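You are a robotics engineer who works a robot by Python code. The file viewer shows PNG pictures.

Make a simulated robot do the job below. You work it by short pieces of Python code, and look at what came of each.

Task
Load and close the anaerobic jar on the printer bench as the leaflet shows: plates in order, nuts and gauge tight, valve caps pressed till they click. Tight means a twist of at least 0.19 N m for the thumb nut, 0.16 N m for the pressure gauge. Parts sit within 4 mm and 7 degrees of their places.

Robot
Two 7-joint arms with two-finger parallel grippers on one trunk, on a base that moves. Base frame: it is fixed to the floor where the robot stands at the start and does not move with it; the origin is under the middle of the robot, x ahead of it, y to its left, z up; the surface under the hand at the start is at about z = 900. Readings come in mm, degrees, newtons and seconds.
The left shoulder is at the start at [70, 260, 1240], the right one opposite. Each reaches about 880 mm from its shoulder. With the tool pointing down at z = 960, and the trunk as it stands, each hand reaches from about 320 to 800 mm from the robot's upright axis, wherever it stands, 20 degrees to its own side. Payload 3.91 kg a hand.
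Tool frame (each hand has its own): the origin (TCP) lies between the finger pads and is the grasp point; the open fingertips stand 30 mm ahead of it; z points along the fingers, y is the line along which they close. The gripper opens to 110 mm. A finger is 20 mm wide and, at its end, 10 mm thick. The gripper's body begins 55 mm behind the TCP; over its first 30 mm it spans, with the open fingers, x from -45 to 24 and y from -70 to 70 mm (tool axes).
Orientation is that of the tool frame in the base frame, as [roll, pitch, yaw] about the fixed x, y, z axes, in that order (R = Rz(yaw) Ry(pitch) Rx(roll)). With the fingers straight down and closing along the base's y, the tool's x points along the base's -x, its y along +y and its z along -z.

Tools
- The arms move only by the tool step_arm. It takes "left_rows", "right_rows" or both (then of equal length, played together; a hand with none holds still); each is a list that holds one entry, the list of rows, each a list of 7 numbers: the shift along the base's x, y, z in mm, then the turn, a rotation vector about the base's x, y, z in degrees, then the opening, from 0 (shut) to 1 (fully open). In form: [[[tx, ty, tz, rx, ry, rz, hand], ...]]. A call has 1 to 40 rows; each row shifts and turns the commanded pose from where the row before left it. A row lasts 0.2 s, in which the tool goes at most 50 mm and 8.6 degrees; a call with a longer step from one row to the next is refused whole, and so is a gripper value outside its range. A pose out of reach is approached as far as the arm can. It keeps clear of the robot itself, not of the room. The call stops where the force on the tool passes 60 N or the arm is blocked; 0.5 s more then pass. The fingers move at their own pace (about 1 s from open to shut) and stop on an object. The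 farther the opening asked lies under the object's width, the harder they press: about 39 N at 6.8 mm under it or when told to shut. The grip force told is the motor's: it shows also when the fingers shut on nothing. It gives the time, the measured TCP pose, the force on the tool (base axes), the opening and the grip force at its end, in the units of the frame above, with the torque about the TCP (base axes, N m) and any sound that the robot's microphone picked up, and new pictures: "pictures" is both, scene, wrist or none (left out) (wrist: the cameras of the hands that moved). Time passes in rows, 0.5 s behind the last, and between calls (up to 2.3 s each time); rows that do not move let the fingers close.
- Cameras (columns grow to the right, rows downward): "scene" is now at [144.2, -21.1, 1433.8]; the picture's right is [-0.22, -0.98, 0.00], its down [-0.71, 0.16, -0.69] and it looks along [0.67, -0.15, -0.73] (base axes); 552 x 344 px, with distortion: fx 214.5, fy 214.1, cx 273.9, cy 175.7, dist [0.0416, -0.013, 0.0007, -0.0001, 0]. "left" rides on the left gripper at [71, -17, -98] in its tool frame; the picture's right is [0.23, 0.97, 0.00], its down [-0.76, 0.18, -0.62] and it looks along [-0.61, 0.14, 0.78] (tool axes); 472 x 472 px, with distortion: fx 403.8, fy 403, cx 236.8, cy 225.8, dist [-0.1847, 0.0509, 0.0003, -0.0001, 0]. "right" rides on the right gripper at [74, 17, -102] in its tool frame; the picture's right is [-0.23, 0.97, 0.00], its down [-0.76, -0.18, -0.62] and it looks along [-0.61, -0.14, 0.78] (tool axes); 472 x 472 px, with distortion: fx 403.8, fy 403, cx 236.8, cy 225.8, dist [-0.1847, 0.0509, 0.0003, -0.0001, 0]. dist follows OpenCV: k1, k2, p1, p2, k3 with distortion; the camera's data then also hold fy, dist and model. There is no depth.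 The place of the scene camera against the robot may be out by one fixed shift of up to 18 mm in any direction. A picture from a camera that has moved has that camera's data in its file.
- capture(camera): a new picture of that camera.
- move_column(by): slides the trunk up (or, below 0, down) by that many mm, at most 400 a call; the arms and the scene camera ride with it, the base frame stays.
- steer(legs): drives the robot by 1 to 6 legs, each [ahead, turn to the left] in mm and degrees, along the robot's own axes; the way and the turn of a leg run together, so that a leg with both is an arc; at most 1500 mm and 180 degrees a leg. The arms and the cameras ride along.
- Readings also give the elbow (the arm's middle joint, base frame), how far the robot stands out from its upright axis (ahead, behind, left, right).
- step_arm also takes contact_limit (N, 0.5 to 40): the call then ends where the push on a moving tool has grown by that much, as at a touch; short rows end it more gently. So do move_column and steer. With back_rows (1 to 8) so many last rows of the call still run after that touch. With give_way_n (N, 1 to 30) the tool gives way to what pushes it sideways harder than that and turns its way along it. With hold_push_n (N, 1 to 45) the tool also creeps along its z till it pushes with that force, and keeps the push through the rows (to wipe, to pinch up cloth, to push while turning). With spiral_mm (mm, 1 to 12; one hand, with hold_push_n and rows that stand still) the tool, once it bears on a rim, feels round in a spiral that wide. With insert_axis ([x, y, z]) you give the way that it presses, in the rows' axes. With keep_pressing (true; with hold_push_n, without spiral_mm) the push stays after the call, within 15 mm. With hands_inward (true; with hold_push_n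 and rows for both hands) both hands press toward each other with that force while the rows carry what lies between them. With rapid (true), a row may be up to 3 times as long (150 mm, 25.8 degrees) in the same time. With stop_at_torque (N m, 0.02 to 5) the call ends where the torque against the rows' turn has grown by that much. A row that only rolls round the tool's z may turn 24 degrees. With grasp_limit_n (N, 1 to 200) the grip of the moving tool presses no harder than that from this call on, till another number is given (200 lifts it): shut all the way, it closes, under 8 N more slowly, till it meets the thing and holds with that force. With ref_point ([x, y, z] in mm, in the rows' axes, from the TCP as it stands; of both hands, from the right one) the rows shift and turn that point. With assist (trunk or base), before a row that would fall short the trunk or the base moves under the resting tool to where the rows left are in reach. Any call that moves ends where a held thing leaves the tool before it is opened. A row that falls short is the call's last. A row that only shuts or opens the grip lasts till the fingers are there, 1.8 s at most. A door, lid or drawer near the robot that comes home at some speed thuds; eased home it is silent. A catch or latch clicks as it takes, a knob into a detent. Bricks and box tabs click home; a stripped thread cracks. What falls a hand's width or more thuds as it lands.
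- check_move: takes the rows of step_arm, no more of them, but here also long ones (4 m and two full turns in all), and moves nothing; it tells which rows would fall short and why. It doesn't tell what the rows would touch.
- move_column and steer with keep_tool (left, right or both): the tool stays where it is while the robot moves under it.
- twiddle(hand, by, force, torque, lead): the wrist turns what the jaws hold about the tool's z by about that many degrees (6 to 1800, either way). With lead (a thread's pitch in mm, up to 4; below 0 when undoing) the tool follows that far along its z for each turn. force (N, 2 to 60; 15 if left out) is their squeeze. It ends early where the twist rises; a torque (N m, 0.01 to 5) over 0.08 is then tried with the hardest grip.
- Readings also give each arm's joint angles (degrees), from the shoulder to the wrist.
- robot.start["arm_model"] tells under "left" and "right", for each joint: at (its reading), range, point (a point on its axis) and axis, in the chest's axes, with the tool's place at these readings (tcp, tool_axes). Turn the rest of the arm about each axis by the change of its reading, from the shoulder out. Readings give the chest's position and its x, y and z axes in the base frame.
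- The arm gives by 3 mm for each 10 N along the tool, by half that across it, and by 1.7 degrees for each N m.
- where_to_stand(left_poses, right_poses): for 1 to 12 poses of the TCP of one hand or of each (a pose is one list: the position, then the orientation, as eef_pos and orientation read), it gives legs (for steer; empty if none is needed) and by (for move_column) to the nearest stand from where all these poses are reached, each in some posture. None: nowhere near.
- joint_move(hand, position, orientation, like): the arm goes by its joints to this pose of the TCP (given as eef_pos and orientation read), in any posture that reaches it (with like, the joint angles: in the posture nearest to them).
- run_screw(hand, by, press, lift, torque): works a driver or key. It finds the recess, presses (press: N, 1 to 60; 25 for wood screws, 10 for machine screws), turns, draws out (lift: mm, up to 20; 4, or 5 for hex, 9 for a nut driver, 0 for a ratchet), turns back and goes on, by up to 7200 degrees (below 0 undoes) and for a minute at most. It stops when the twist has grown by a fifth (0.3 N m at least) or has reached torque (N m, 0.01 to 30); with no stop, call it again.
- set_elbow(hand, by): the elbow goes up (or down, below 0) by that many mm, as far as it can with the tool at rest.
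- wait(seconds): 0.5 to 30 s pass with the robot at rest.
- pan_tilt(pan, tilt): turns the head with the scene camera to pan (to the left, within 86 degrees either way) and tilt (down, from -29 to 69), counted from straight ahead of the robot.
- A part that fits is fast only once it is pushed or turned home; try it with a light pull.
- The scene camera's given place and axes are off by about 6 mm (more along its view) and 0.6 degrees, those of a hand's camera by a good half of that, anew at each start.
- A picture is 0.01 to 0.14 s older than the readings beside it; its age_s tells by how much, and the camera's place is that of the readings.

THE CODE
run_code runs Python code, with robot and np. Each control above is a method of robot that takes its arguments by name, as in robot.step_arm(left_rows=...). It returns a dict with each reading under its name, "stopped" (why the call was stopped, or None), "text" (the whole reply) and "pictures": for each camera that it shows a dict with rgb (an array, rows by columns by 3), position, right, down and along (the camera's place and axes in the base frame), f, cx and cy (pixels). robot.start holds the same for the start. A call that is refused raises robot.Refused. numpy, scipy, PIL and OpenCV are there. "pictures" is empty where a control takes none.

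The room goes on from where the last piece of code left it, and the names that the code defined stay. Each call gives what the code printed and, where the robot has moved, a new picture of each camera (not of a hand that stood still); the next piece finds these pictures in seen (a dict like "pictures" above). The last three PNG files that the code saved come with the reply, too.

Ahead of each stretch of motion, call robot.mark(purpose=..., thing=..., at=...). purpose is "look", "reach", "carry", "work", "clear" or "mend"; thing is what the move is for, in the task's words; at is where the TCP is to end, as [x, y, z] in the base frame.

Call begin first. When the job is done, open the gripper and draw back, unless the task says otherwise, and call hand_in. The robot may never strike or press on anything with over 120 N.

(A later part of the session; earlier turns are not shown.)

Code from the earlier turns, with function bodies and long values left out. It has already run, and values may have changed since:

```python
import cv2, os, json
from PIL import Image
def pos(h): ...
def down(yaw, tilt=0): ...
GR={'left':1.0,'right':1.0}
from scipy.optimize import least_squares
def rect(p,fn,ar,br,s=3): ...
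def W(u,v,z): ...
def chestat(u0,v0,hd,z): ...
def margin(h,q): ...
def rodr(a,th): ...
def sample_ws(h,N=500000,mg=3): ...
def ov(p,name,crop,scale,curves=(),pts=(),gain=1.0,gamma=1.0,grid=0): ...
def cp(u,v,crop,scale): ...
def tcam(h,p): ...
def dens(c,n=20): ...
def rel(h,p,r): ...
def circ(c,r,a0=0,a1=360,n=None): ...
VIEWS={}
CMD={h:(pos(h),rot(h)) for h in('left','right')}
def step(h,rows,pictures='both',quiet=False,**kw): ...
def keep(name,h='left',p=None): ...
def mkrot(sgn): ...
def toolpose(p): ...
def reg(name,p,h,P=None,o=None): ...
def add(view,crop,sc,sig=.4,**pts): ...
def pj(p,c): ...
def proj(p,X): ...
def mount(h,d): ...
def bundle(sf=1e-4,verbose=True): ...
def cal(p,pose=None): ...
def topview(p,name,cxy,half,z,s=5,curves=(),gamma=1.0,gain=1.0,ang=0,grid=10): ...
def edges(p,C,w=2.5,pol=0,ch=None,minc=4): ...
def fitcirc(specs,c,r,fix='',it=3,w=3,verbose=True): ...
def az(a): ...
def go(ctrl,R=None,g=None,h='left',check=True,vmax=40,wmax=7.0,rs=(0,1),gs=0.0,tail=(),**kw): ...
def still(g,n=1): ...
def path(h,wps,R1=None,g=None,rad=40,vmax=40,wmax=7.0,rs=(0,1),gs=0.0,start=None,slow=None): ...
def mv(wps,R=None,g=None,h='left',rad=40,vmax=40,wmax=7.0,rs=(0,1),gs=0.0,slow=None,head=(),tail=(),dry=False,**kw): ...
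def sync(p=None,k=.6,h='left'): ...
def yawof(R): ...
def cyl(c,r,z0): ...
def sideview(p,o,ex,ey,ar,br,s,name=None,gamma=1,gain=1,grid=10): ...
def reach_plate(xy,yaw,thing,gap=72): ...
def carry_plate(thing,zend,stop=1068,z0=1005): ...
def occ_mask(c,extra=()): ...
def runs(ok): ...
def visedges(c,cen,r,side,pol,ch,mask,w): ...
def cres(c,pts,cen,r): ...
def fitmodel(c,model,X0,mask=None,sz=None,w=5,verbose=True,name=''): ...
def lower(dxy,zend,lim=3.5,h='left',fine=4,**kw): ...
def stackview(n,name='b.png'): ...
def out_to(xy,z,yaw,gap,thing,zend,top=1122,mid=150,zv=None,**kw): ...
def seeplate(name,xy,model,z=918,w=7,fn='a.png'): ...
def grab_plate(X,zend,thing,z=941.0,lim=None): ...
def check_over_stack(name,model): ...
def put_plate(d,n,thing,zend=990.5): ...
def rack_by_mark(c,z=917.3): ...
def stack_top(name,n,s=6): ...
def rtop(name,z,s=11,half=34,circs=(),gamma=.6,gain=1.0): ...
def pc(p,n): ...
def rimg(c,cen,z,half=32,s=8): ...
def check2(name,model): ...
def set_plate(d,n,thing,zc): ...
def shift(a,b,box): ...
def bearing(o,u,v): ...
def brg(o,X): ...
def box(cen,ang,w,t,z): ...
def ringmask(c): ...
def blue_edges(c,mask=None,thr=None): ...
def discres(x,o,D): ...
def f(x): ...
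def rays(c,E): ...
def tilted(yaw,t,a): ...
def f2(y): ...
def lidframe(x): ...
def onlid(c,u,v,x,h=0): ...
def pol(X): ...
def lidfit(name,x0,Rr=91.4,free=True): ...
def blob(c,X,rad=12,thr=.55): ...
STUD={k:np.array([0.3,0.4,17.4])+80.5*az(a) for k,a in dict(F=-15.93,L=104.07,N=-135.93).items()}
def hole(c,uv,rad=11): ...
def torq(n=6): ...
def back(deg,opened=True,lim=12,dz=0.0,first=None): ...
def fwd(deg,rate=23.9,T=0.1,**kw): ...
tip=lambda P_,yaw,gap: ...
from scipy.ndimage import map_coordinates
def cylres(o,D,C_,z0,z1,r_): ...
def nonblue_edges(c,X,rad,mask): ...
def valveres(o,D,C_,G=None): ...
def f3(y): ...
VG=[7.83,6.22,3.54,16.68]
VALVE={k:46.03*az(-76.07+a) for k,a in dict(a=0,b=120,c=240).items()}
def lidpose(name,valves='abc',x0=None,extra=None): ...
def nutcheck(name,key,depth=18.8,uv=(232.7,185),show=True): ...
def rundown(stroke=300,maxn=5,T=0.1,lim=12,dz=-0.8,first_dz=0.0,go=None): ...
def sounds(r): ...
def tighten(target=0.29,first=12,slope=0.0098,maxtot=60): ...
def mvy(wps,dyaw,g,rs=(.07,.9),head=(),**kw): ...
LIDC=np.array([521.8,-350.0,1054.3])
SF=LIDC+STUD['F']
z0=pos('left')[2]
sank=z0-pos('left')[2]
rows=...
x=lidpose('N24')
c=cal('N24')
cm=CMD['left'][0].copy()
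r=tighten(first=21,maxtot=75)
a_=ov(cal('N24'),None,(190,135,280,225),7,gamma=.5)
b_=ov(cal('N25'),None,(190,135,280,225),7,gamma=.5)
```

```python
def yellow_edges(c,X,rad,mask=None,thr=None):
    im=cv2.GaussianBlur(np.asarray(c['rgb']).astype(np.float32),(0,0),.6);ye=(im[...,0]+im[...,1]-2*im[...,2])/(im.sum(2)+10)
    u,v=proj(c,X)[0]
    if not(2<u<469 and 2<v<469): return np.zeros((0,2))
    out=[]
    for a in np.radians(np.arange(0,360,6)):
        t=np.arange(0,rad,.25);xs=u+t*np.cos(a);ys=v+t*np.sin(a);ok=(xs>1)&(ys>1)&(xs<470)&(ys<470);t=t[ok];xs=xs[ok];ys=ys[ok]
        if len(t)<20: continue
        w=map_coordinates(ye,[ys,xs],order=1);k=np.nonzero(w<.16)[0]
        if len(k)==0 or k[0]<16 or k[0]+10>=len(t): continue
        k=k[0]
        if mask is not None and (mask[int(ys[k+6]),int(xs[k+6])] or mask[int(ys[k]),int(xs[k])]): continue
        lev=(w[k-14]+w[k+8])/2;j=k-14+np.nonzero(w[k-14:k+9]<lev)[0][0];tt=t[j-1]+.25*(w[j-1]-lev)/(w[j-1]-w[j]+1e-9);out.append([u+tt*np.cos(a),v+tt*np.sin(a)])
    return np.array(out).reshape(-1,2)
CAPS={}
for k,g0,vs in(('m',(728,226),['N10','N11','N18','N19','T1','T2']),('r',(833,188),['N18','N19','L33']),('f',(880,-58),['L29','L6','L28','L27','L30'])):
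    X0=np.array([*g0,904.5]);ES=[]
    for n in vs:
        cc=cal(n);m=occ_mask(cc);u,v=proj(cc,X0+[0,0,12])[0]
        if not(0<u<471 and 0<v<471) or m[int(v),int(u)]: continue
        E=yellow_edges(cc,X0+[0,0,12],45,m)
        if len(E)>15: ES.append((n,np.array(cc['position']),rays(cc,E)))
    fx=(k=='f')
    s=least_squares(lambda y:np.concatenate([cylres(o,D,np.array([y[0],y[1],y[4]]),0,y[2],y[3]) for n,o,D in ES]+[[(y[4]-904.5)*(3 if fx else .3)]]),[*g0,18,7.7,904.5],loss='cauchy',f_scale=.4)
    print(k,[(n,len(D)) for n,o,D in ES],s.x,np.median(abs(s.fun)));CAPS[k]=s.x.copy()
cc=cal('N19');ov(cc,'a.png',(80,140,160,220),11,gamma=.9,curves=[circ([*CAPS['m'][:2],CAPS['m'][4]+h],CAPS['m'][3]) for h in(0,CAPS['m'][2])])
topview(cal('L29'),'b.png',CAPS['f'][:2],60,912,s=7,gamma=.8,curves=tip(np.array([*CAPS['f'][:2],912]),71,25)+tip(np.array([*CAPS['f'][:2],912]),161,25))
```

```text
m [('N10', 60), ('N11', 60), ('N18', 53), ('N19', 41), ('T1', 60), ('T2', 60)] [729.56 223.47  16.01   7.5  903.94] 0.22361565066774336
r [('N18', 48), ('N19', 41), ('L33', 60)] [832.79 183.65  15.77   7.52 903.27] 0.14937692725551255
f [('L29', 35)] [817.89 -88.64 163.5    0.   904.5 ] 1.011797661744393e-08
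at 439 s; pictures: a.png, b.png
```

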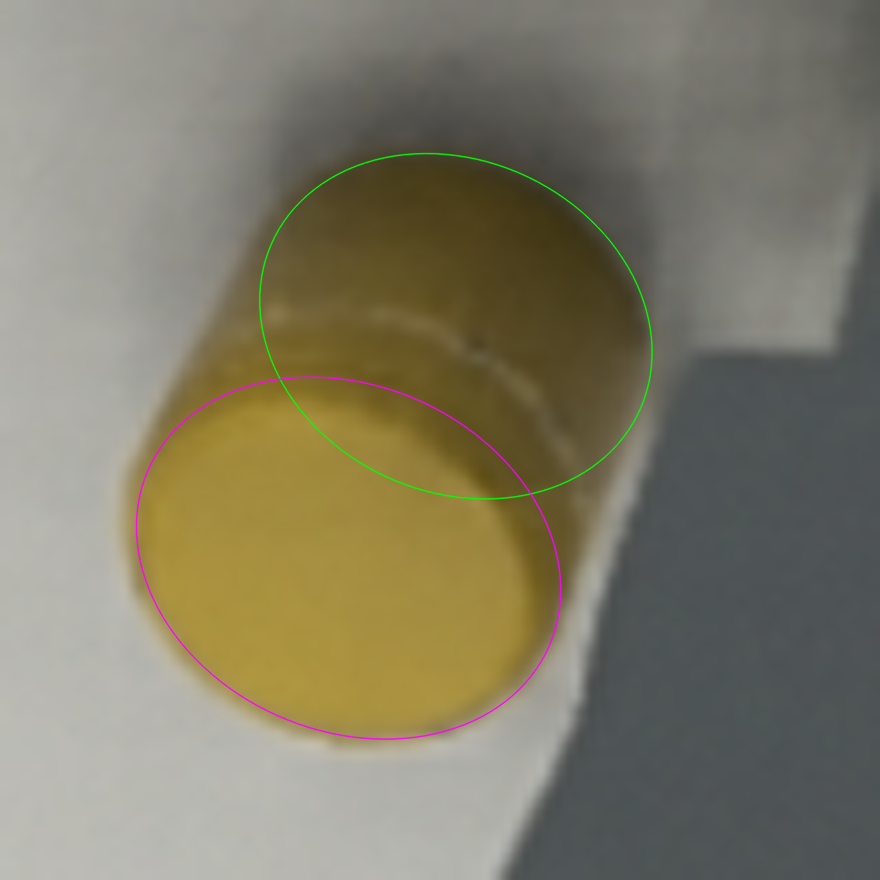

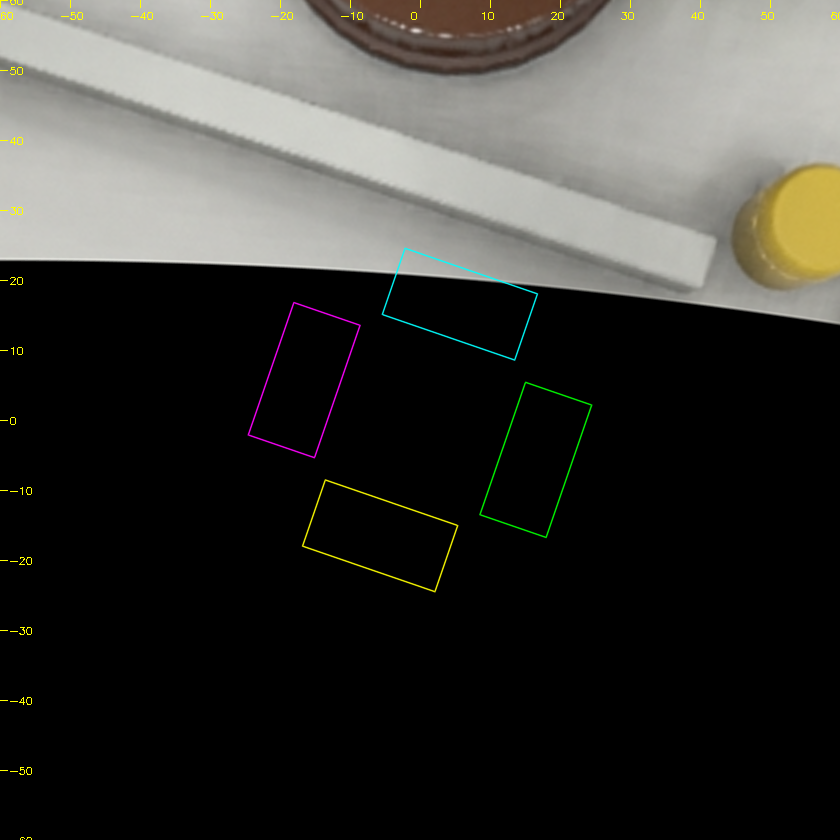

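```python
def capfit(name,X0,zfix=True,h=16.0,r_=7.5,mask=True,verbose=True):
    c=cal(name);o=np.array(c['position']);m=occ_mask(c) if mask is True else mask;X=np.array(X0,float)
    for it in range(2):
        E=yellow_edges(c,X+[0,0,10],50,m);D=rays(c,E)
        s=least_squares(lambda y:np.r_[cylres(o,D,y,0,h,r_),(y[2]-X0[2])*(30 if zfix else .05)],X,loss='cauchy',f_scale=.4);X=s.x
    if verbose: print(name,'cap base',X,'n',len(D),'mad',round(np.median(abs(s.fun)),2))
    return X
CF=capfit('L29',[872,-60,904.2])
topview(cal('L29'),'b.png',CF[:2],50,912,s=8,gamma=.8,curves=tip(np.array([*CF[:2],912]),71,25)+tip(np.array([*CF[:2],912]),161,25))
topview(cal('N18'),'a.png',(785,205),80,912,s=6,gamma=.8,curves=tip(np.array([*CAPS['m'][:2],912]),71,25)+tip(np.array([*CAPS['r'][:2],912]),71,25))
```

```text
L29 cap base [872.28 -61.53 904.2 ] n 60 mad 0.07
at 439 s; pictures: b.png, a.png
```

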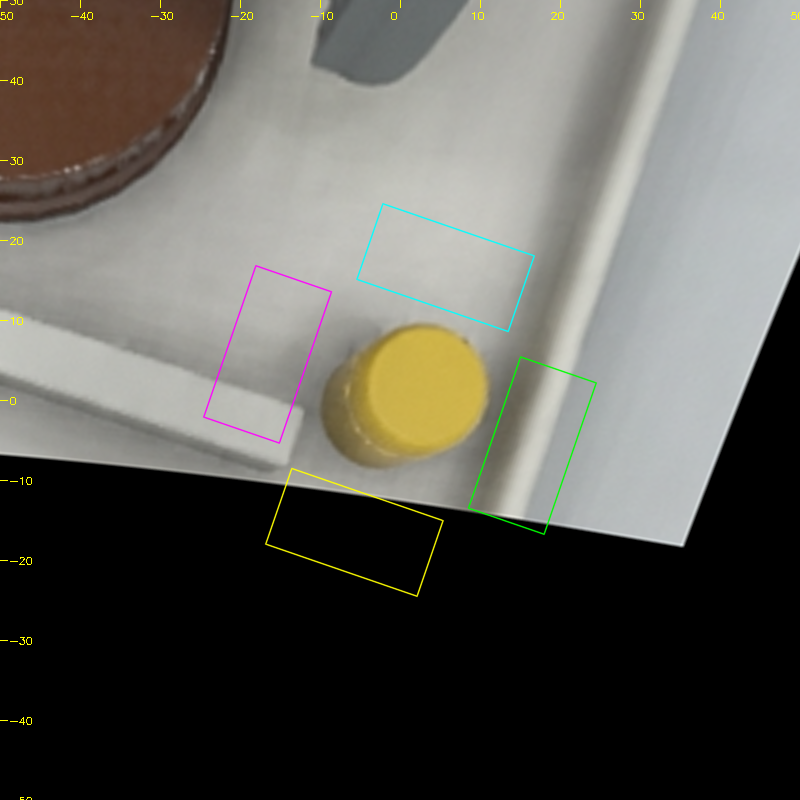

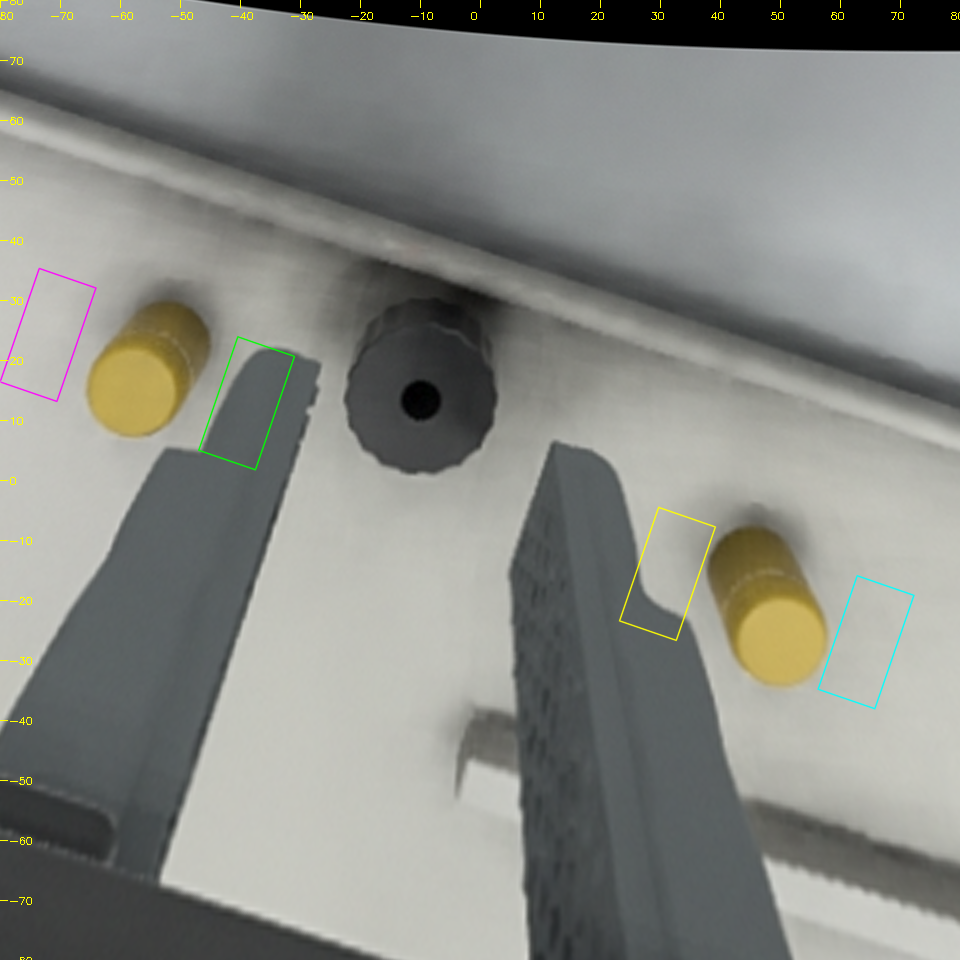

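```python
robot.mark(purpose='reach',thing='valve cap',at=[float(CF[0]),float(CF[1]),938.])
p0=CMD['left'][0];y0=yawof(CMD['left'][1]);print(p0,y0)
wp=[[p0[0],p0[1],1116],[700,-260,1105],[CF[0]-1,CF[1]-1,1000],[CF[0]-1,CF[1]-1,965]]
r=mvy(wp,161-y0,27/110,rs=(.06,.95),head=[[0,0,0,0,0,0,33/110]]*2,rad=[14,70,30],slow=(15,20,14),gs=.15,pictures='wrist') if False else None
GR['left']=33/110
r=mvy(wp,161-y0,27/110,rs=(.06,.95),head=[[0,0,0,0,0,0,33/110]]*2,rad=[14,70,30],slow=(15,20,14),gs=.15,pictures='wrist')
keep('C1');c=cal('C1');X=capfit('C1',CF);print(c['tcp'][0], capfit('C1',CF,zfix=False))
ov(c,'a.png',(120,40,360,240),5,gamma=.8,curves=[circ(X,7.5),circ(X+[0,0,16],7.5)]+tip(X+[0,0,8.5],161,25))
```

```text
[ 599.16 -370.44 1087.6 ] 22.661224489795924
t=444.1 stopped=None
 left: pos [872.4, -62.8, 965.4] ori [179.8, 0.3, -18.9] F [-0.5, -0.2, 0.2] T [-0.03, -0.01, 0.01] gap 27.0 gf 0.1 q [83.3, 41.4, -118.8, 51.9, -60.0, 15.9, -49.8]
 chest [94.9, -37.9, 1383.3] base [95.4, -36.2, -43.1]
  >> left joints allow a turn about the tool's z of: [140.0, -250.0]
  cmd [871.28 -62.53 965.  ] meas-cmd [ 1.12 -0.27  0.4 ] rot [-0.09  0.35  0.1 ]
C1 cap base [874.4  -61.36 904.2 ] n 52 mad 0.07
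C1 cap base [874.26 -61.34 903.9 ] n 52 mad 0.09
[872.01 -63.41 965.89] [874.26 -61.34 903.9 ]
at 444 s; pictures: scene, left, a.png
```

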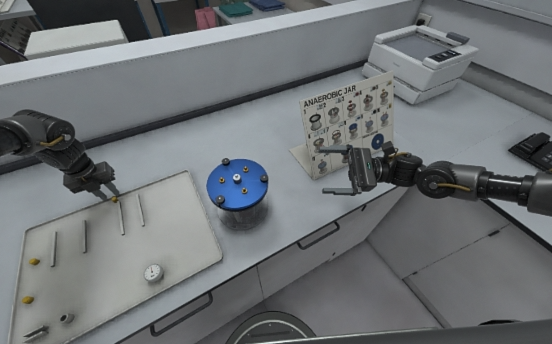

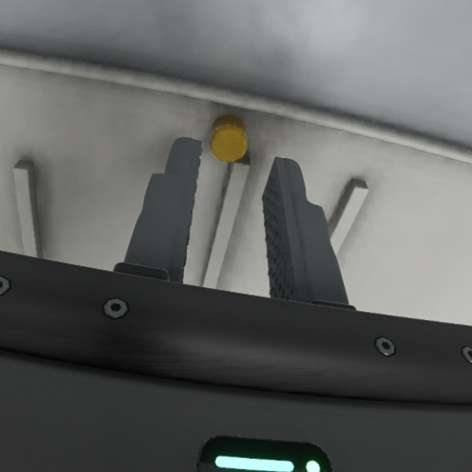

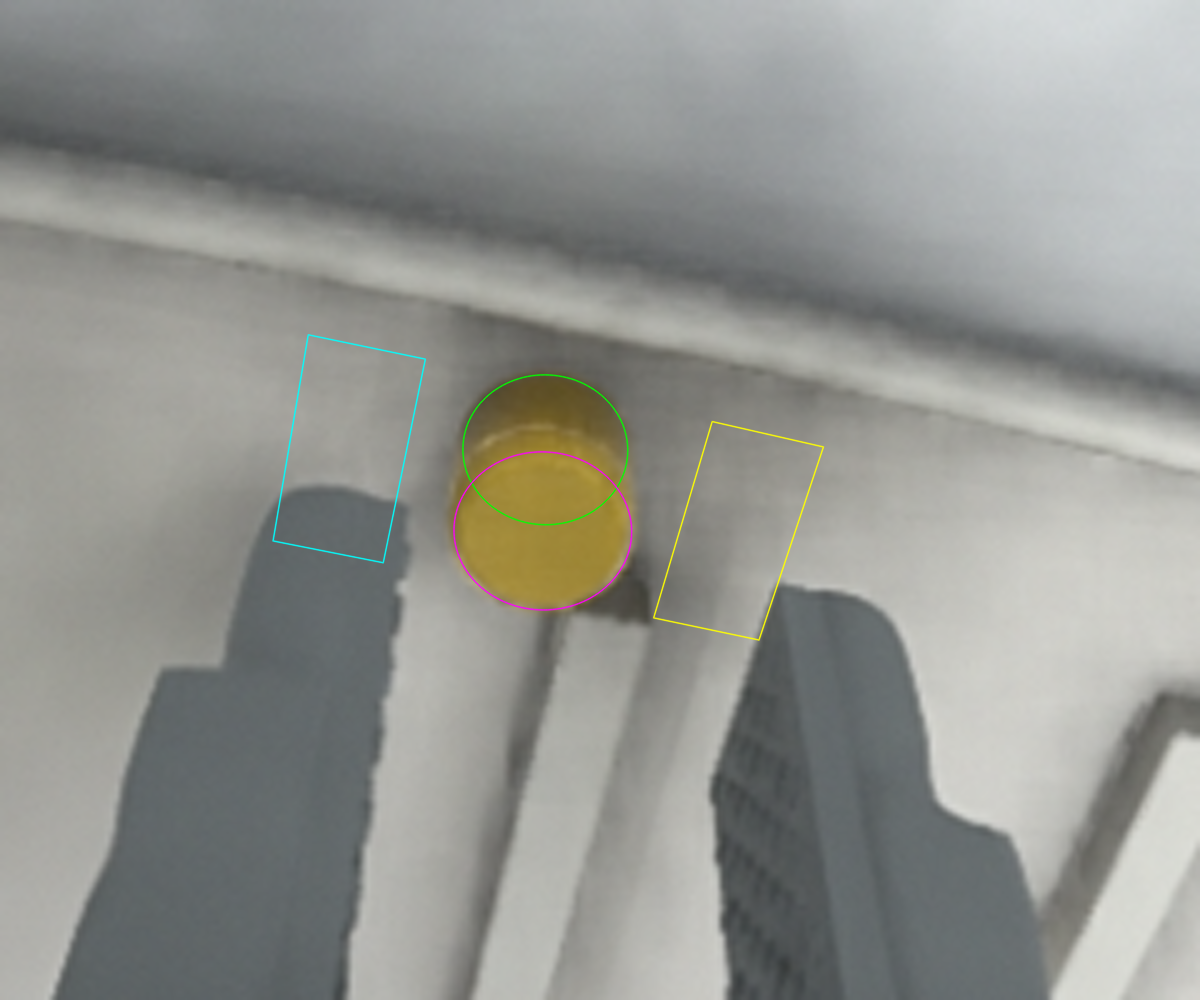

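```python
dv=X+1.0*az(-19)-c['tcp'][0];print(dv)
g_=27/110
rows=[[float(dv[0]*.85),float(dv[1]*.85),-4,0,0,0,g_],[0,0,-9.5,0,0,0,g_],[0,0,-9.5,0,0,0,g_],[0,0,-4.8,0,0,0,g_]]
r=step('left',rows,contact_limit=3,pictures='wrist')
keep('C2');c=cal('C2');X2=capfit('C2',X);print('tcp',c['tcp'][0],'in tool',c['tcp'][1].inv().apply(X2-c['tcp'][0]));P_=c['tcp'][0]
ov(c,'a.png',(150,90,330,260),6,gamma=.8,curves=[circ(X2,7.5),circ(X2+[0,0,16],7.5)]+tip(np.array([*P_[:2],912.7]),161,15))
```

```text
[  3.34   1.72 -61.69]
t=445.7 stopped=None
 left: pos [874.2, -61.5, 938.2] ori [179.8, 0.3, -18.9] F [0.2, -0.2, 0.2] T [0.01, -0.01, 0.01] gap 27.0 gf 0.1 q [79.5, 39.0, -119.5, 45.9, -57.2, 18.0, -51.4]
 chest [95.0, -38.0, 1383.3] base [95.4, -36.2, -43.1]
  >> left joints allow a turn about the tool's z of: [140.0, -260.0]
  cmd [874.12 -61.07 937.2 ] meas-cmd [ 0.08 -0.43  1.  ] rot [-0.09  0.35  0.1 ]
C2 cap base [873.15 -61.82 904.2 ] n 60 mad 0.07
tcp [874.36 -61.71 938.39] in tool [-0.91  0.37 34.19]
at 446 s; pictures: scene, left, a.png
```

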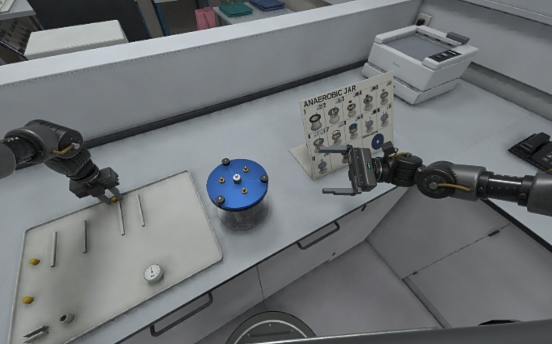

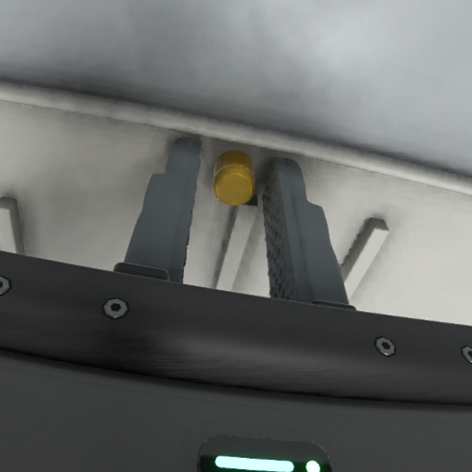

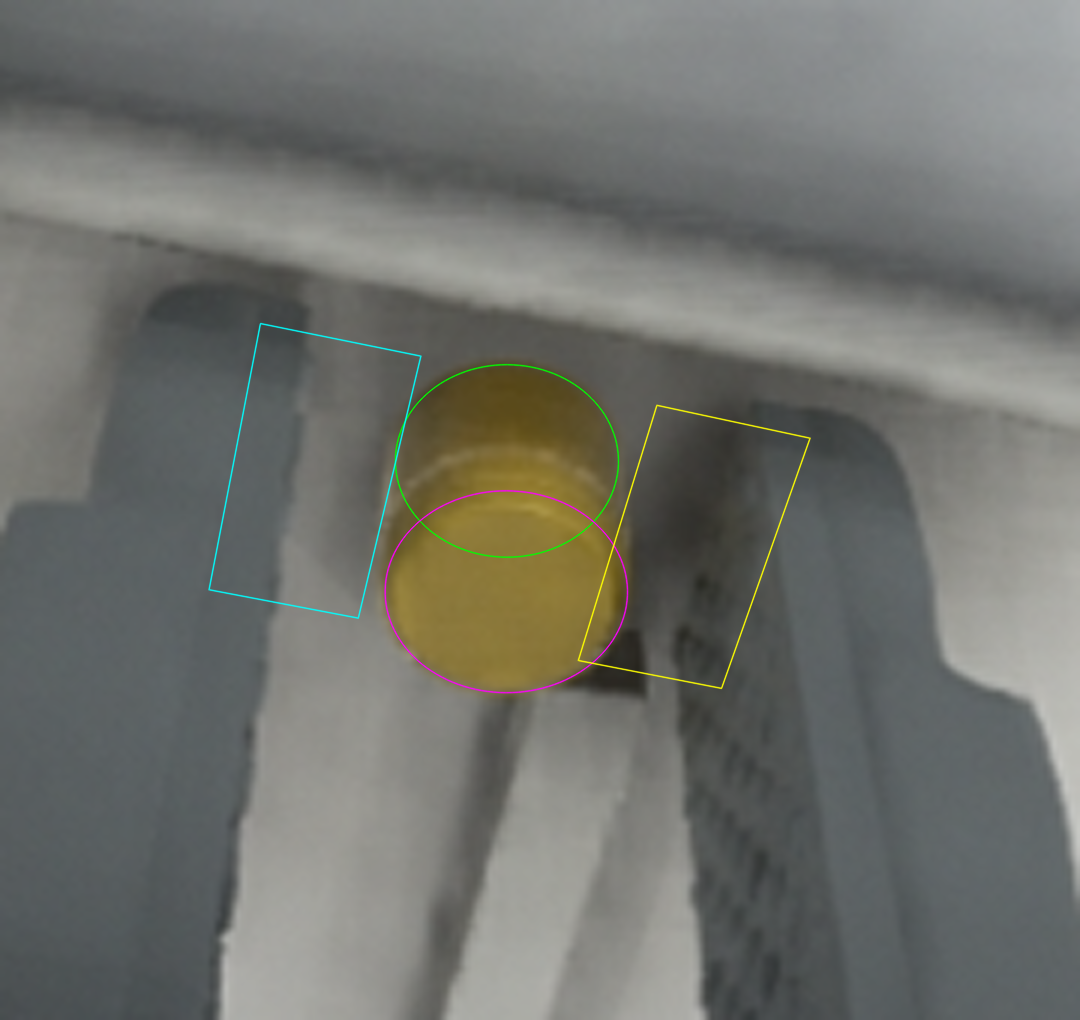

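```python
def capmask(c,Xb):
    m=np.zeros((472,472),np.uint8);X=np.vstack([circ(Xb,8.5),circ(Xb+[0,0,17],8.5)]);cv2.fillConvexPoly(m,cv2.convexHull(np.round(proj(c,X)).astype(np.int32)),1);return m
def cap_in_hand(name,depth,guess=(-.5,0)):
    c=cal(name);P_,R_=c['tcp'];X=P_+R_.apply([*guess,depth]);o=np.array(c['position'])
    for it in range(2):
        E=yellow_edges(c,X+[0,0,10],45,None);D=rays(c,E);k=abs(cylres(o,D,X,0,16,7.5))<(2.0 if it==0 else .7)
        s=least_squares(lambda y:cylres(o,D[k],np.array([*y,X[2]]),0,16,7.5),X[:2],loss='cauchy',f_scale=.2);X[:2]=s.x
    print(name,'cap in tool',R_.inv().apply(X-P_),'n',k.sum(),'mad',round(np.median(abs(s.fun)),2));return X
def capcheck(name,key,depth,valves='abc',guess=(-.5,0),crop=(0,0,472,340),sc=3):
    keep(name);c=cal(name);X=cap_in_hand(name,depth,guess);x=lidpose(name,valves,extra=capmask(c,X));V_=x+VALVE[key];e=X-(V_+[0,0,VG[3]]);print('cap base - valve tip',e,'tcp-lid z',c['tcp'][0][2]-x[2])
    ov(c,'a.png',crop,sc,gamma=.7,curves=[circ(x,91.4),circ(X,7.5),circ(X+[0,0,16],7.5),circ(x+[0,0,20],11.5),circ(V_,7.8),circ(V_+[0,0,6.2],7.8)]+[circ(x+v+[0,0,6.2],7.8) for k,v in VALVE.items() if k!=key]);return e,x
VB=LIDC+VALVE['b']
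robot.mark(purpose='carry',thing='valve cap',at=[float(VB[0]),float(VB[1]),1094.7])
p0=CMD['left'][0];T=VB[:2]-0.9*az(161)[:2]+[-.5,0]
wp=[[p0[0],p0[1],1000],[680,-215,1124],[*T,1124],[*T,1111]]
r=mv(wp,down(161),g=0.0,head=[[0,0,0,0,0,0,0]]*3,rad=[45,60,12],slow=(12,24,10),grasp_limit_n=200,pictures='wrist')
e,x=capcheck('C3','b',34.2,guess=(-.9,0))
keep('RC3','right');ov(VIEWS['RC3'],'b.png',(205,35,295,125),10,gamma=.7,grid=10)
```

```text
t=450.8 stopped=None
 left: pos [555.6, -318.3, 1112.5] ori [179.8, 0.3, -18.5] F [0.6, 0.4, -0.5] T [-0.02, 0.02, 0.02] gap 14.7 gf 39.1 q [101.3, 13.5, -110.8, 95.2, -70.8, 9.6, 16.0]
 chest [95.4, -36.6, 1384.7] base [95.4, -36.2, -43.1]
  >> left joints allow a turn about the tool's z of: [200.0, -160.0]
  cmd [ 555.3  -318.36 1111.  ] meas-cmd [0.3  0.06 1.5 ] rot [-0.09  0.35  0.5 ]
C3 cap in tool [-0.51 -0.42 34.2 ] n 35 mad 0.14
C3 lid [ 522.67 -350.57 1055.27] rim 149 {'a': 45, 'b': 20} mad 0.09
cap base - valve tip [-1.01  0.16  6.09] tcp-lid z 56.96181474468335
at 451 s; pictures: scene, left, a.png, b.png
```

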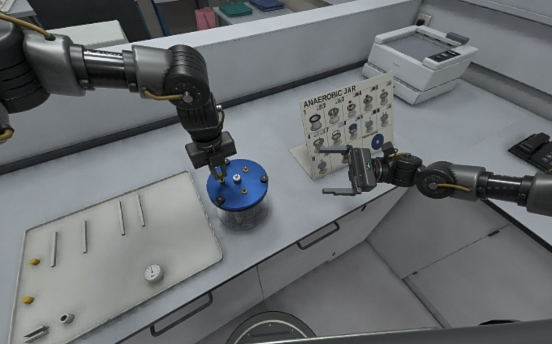

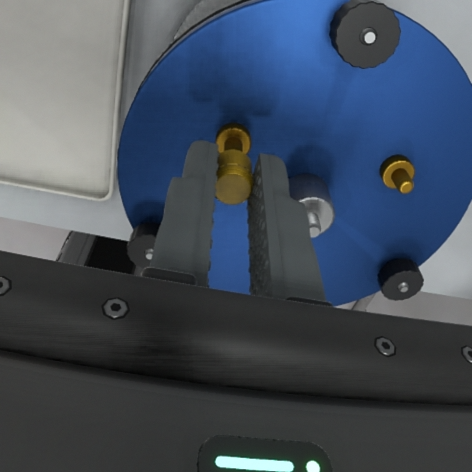

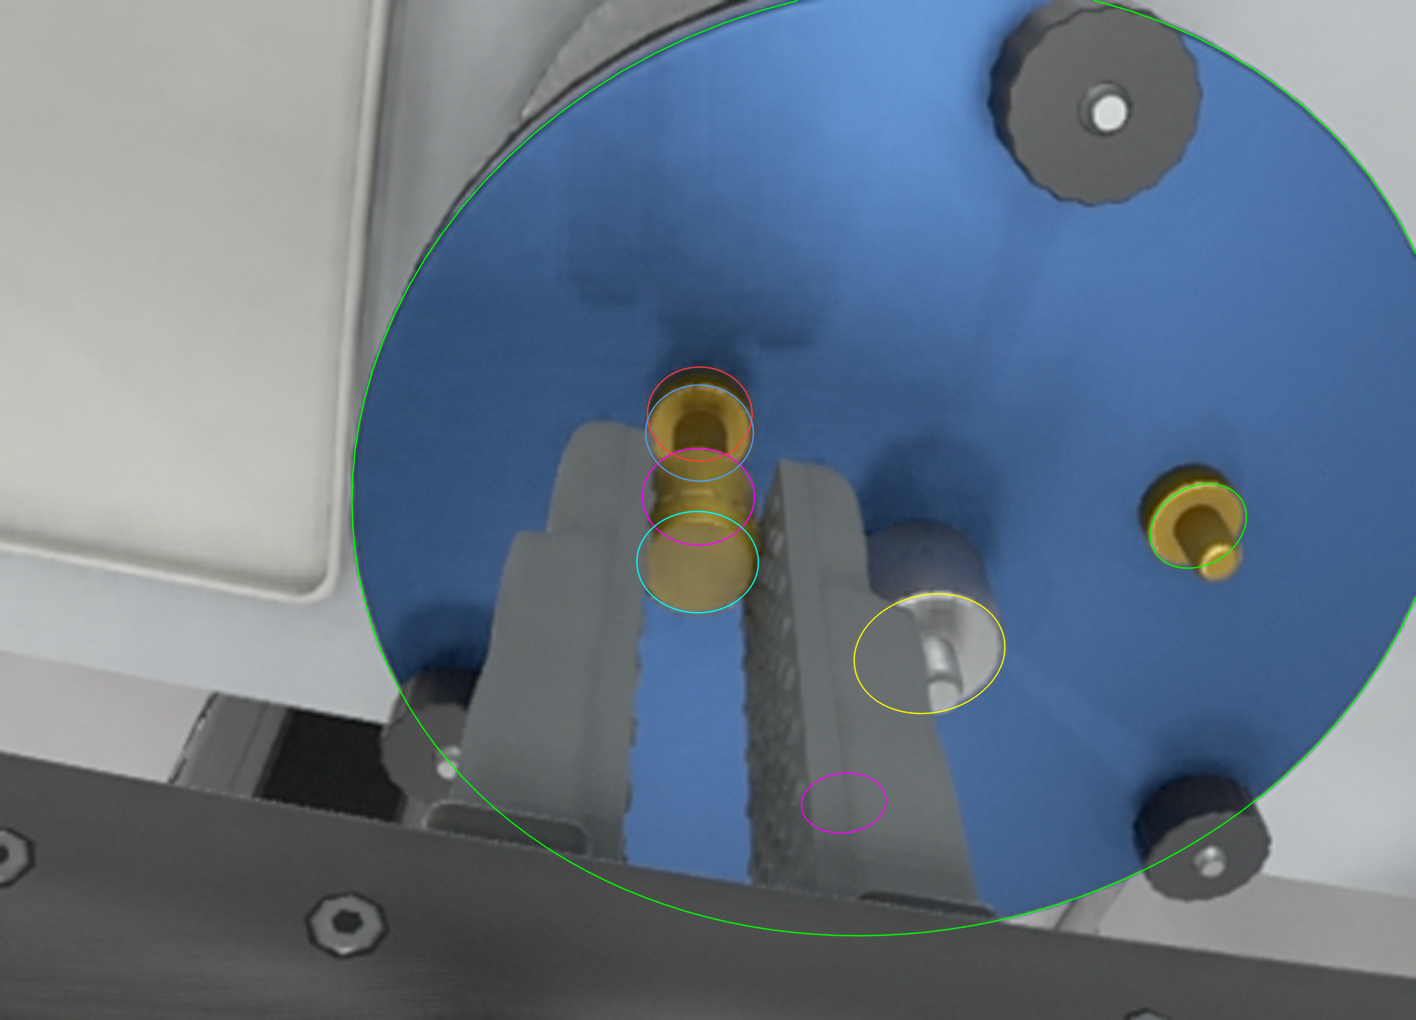

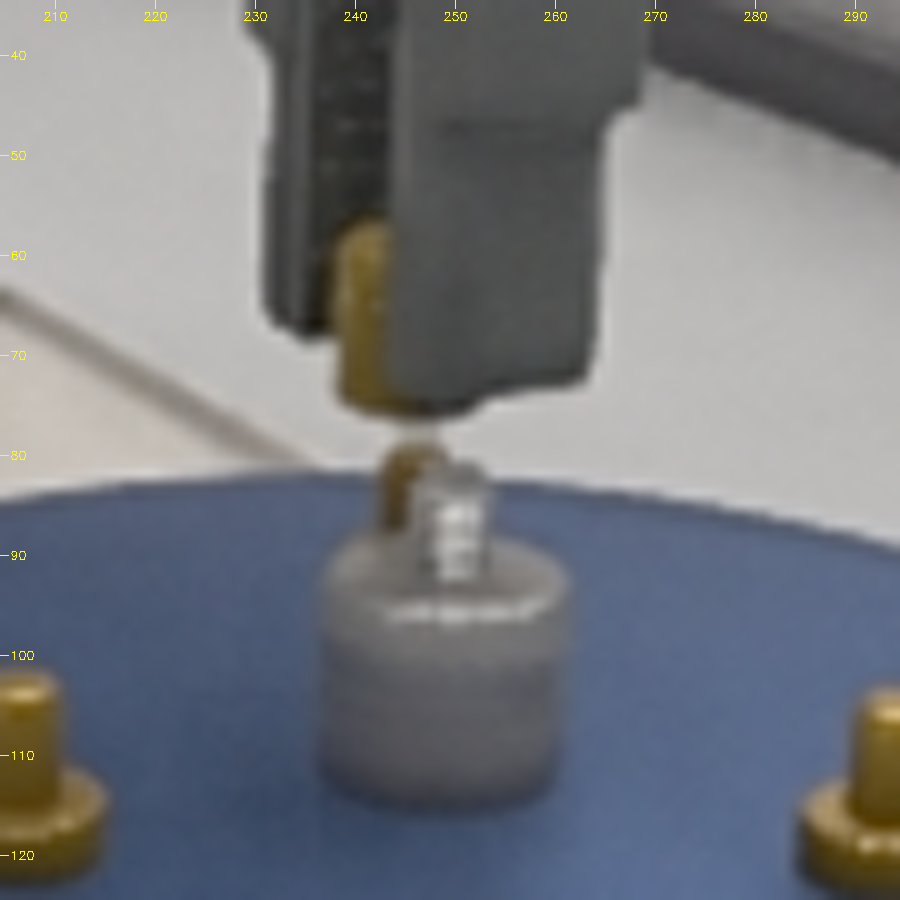

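```python
r=step('left',[[0.85,-0.15,-2.4,0,0,0,0],[0,0,-1.5,0,0,0,0]],pictures='wrist')
e,x=capcheck('C4','b',34.2,crop=(170,90,300,230),sc=7)
```

```text
t=451.4 stopped=None
 left: pos [556.7, -318.6, 1107.8] ori [179.8, 0.3, -18.5] F [0.6, -0.6, -0.5] T [0.02, 0.01, 0.02] gap 14.7 gf 38.6 q [100.9, 13.5, -111.0, 94.7, -70.5, 9.3, 15.6]
 chest [95.4, -36.9, 1384.7] base [95.4, -36.2, -43.1]
  >> left joints allow a turn about the tool's z of: [200.0, -160.0]
  cmd [ 556.15 -318.51 1107.1 ] meas-cmd [ 0.55 -0.09  0.7 ] rot [-0.09  0.35  0.5 ]
C4 cap in tool [-0.52 -0.37 34.2 ] n 34 mad 0.14
C4 lid [ 522.22 -349.59 1054.3 ] rim 128 {'a': 45} mad 0.07
cap base - valve tip [ 0.97 -0.4   2.4 ] tcp-lid z 53.27894492407563
at 451 s; pictures: scene, left, a.png
```

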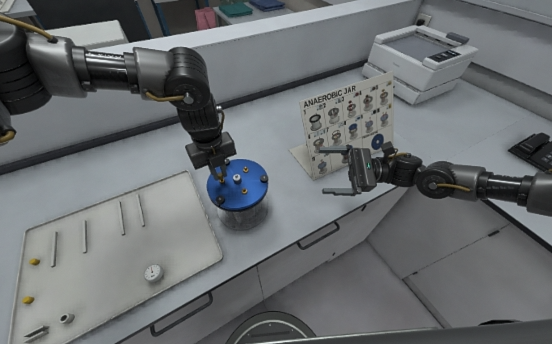

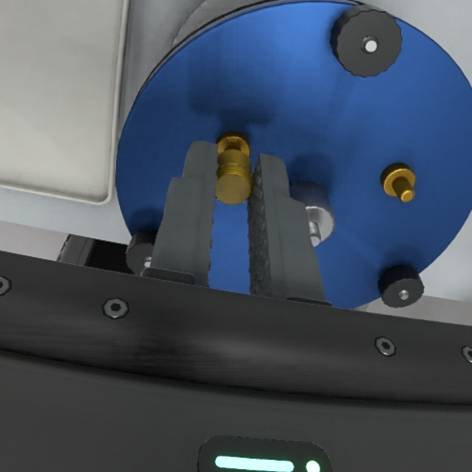

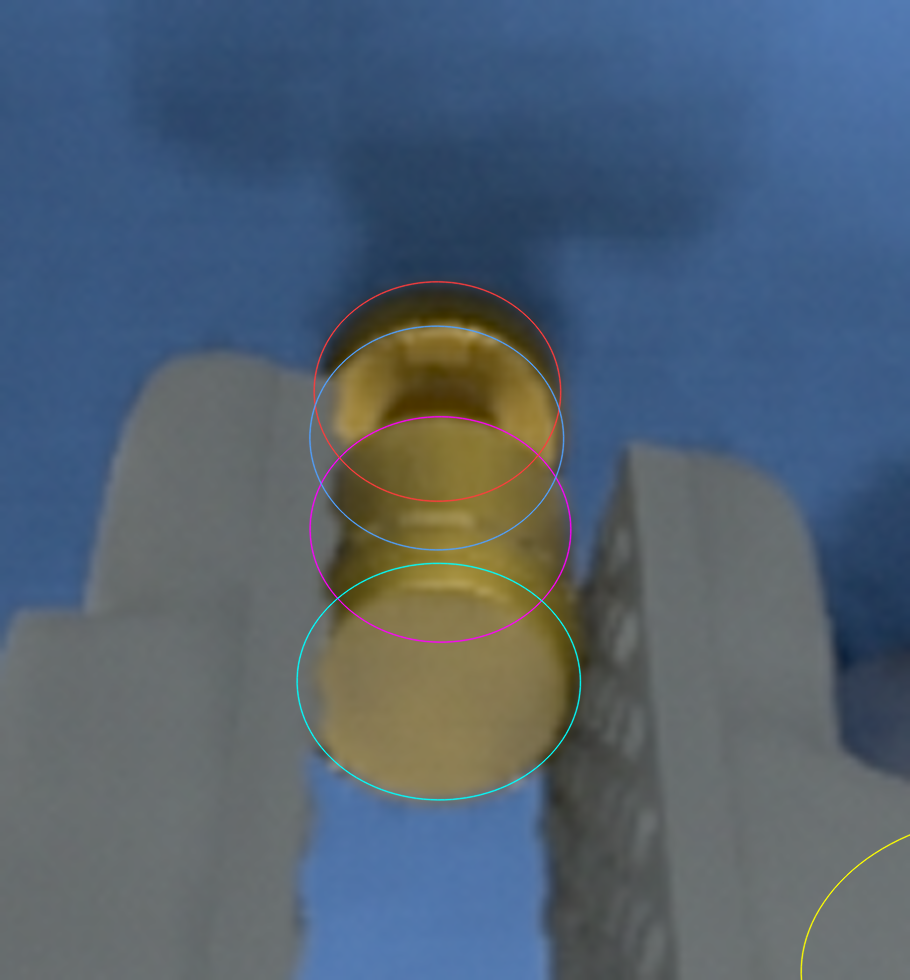

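```python
rows=[[-0.6,0.25,-1.0,0,0,0,0]]+[[0,0,-1.5,0,0,0,0]]*8
r=step('left',rows,contact_limit=3.5,pictures='wrist');print(sounds(r))
e,x=capcheck('C5','b',34.2,valves='ac',crop=(170,90,300,230),sc=7)
keep('RC5','right');ov(VIEWS['RC5'],'b.png',(205,35,295,125),10,gamma=.7,grid=10)
```

```text
t=454.0 stopped=stopped in row 9 (left hand): the force on the tool changed by as much as was asked; the commanded pose now lies on the row's line, as far along as the tool got
 left: pos [556.4, -318.9, 1097.3] ori [179.8, 0.3, -18.5] F [0.1, 0.3, 0.3] T [-0.04, 0.0, -0.03] gap 14.7 gf 39.1 q [100.5, 13.0, -112.7, 94.5, -68.7, 8.9, 15.9]
 chest [94.9, -38.0, 1383.9] base [95.4, -36.2, -43.1]
  >> left joints allow a turn about the tool's z of: [200.0, -160.0]
  >> stopped in row 9 (left hand): the force on the tool changed by as much as was asked; the commanded pose now lies on the row's line, as far along as the tool got
  cmd [ 555.55 -318.26 1094.1 ] meas-cmd [ 0.85 -0.64  3.2 ] rot [-0.09  0.35  0.5 ]
["stopped in row 9 (left hand): the force on the tool changed by as much as was asked; the commanded pose now lies on the row's line, as far along as the tool got"]
C5 cap in tool [-0.55 -0.34 34.2 ] n 34 mad 0.15
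C5 lid [ 522.57 -350.17 1055.02] rim 116 {'a': 45} mad 0.07
cap base - valve tip [ 0.   -0.72 -8.87] tcp-lid z 42.01131318874036
at 454 s; pictures: scene, left, a.png, b.png
```

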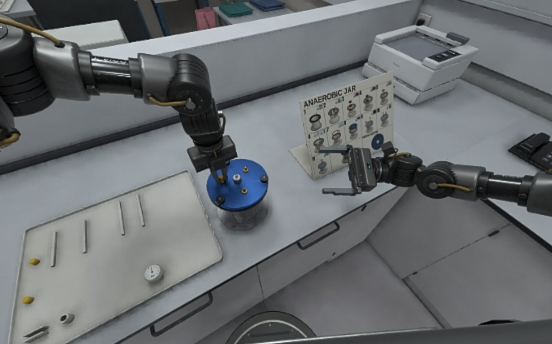

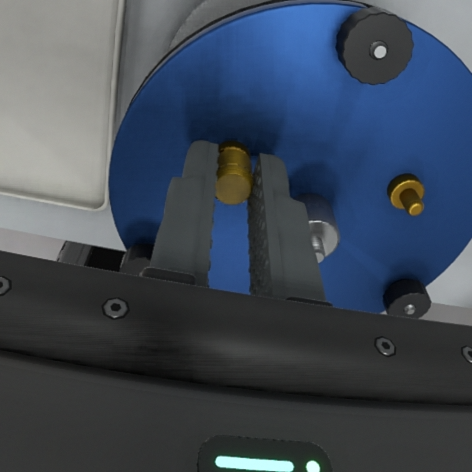

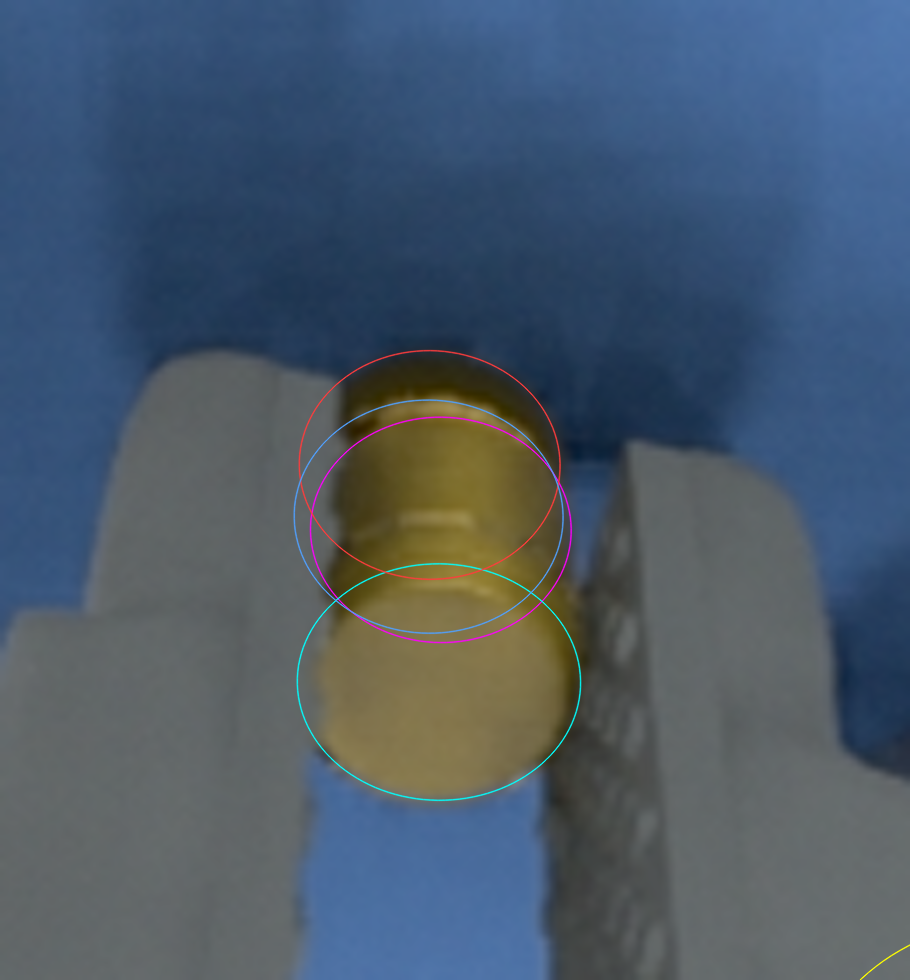

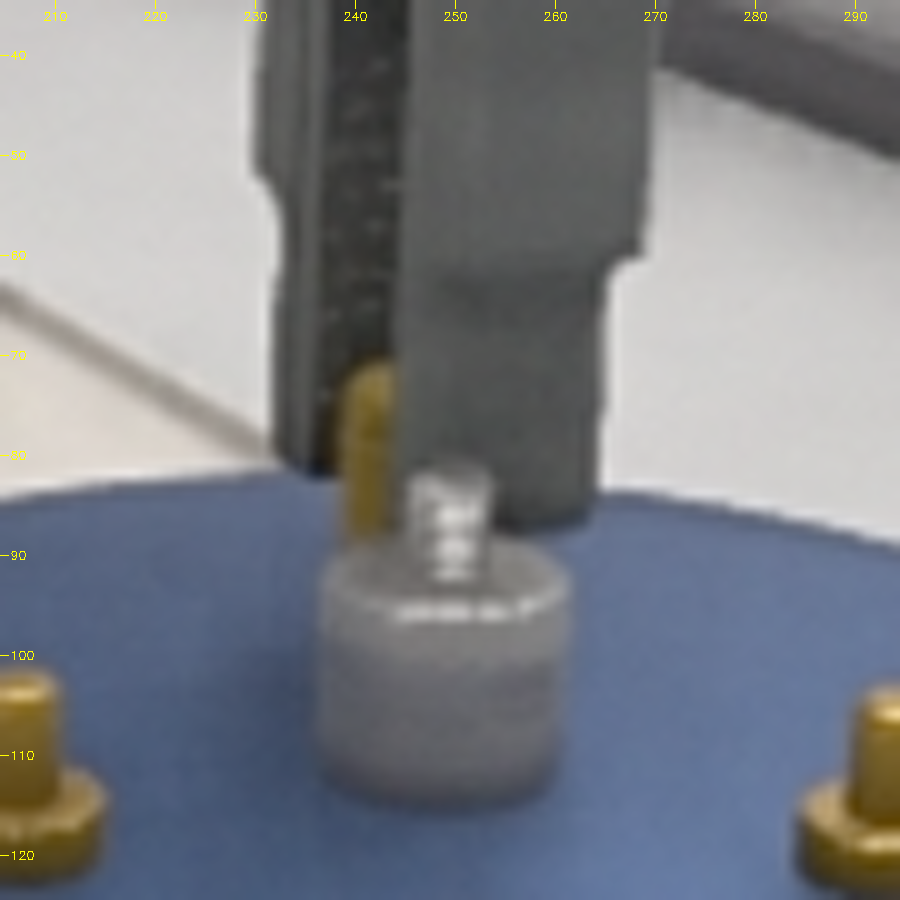

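```python
CMD['left']=(np.array([*CMD['left'][0][:2],1096.0]),CMD['left'][1])
robot.mark(purpose='work',thing='valve cap',at=[float(VB[0]),float(VB[1]),1095.])
rows=[[0,0.3,-1.2,0,0,0,0]]+[[0,0,-1.2,0,0,0,0]]*4
r=step('left',rows,contact_limit=20,pictures='wrist');print(sounds(r))
e,x=capcheck('C6','b',34.2,valves='ac',crop=(170,90,300,230),sc=7)
```

```text
t=455.3 stopped=None
 left: pos [555.3, -318.2, 1095.7] ori [179.8, 0.2, -18.4] F [2.7, 1.7, 9.1] T [-0.05, -0.05, 0.04] gap 14.7 gf 38.9 q [100.3, 12.9, -112.8, 94.3, -68.6, 8.6, 15.8]
 chest [95.7, -35.9, 1384.9] base [95.4, -36.2, -43.1]
  >> left joints allow a turn about the tool's z of: [200.0, -160.0]
  >> heard: snap
  cmd [ 555.55 -317.96 1090.  ] meas-cmd [-0.25 -0.24  5.7 ] rot [-0.13  0.25  0.6 ]
['heard: snap']
C6 cap in tool [-0.56 -0.35 34.2 ] n 33 mad 0.15
C6 lid [ 522.17 -350.49 1055.54] rim 118 {'a': 45} mad 0.08
cap base - valve tip [  0.11  -0.3  -10.05] tcp-lid z 40.82924303456252
at 455 s; pictures: scene, a.png
```

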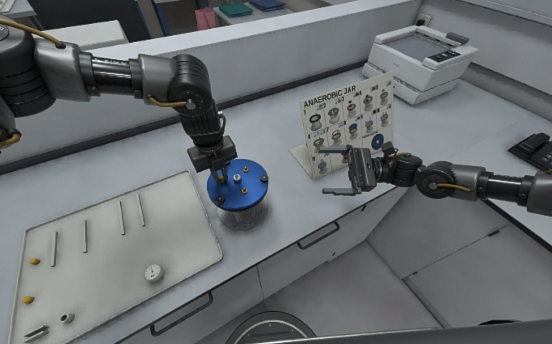

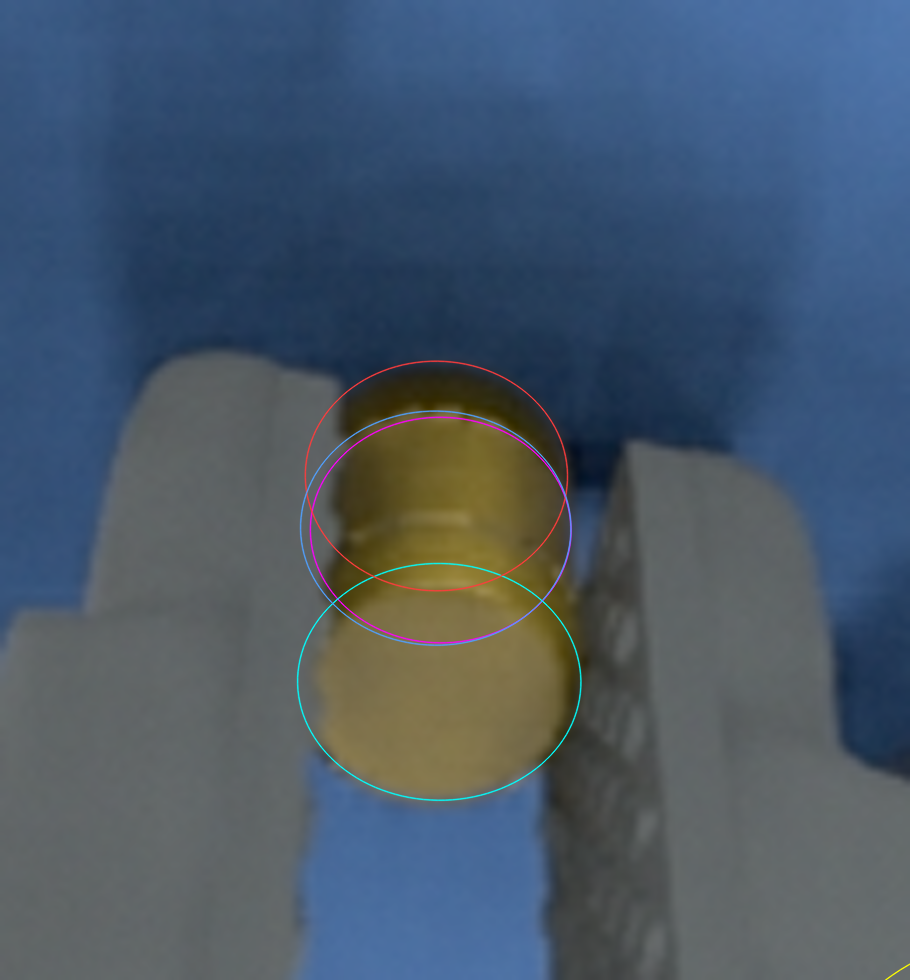

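```python
r=step('left',[[0,0,2.2,0,0,0,0],[0,0,1.6,0,0,0,0],[0,0,1.0,0,0,0,0],[0,0,0,0,0,0,0],[0,0,0,0,0,0,0]],pictures=None);print(sounds(r),r.get('left_mean force'))
keep('C7');c=cal('C7');x=lidpose('C7','ac');print('tcp-lid',c['tcp'][0][2]-x[2])
```

```text
t=456.4 stopped=None
 left: pos [555.4, -318.3, 1095.7] ori [179.9, 0.2, -18.5] F [2.3, 2.0, -2.0] T [0.05, -0.01, -0.01] gap 14.7 gf 38.4 q [100.4, 12.9, -112.7, 94.4, -68.8, 8.8, 15.9]
 chest [95.6, -37.6, 1383.6] base [95.4, -36.2, -43.1]
  >> left joints allow a turn about the tool's z of: [200.0, -160.0]
  cmd [ 555.55 -317.96 1094.8 ] meas-cmd [-0.15 -0.34  0.9 ] rot [-0.03  0.22  0.5 ]
[] [0.96, 1.57, -1.55]
C7 lid [ 521.96 -349.43 1054.93] rim 111 {'a': 45} mad 0.08
tcp-lid 40.84760220899443
at 456 s; pictures: scene
```

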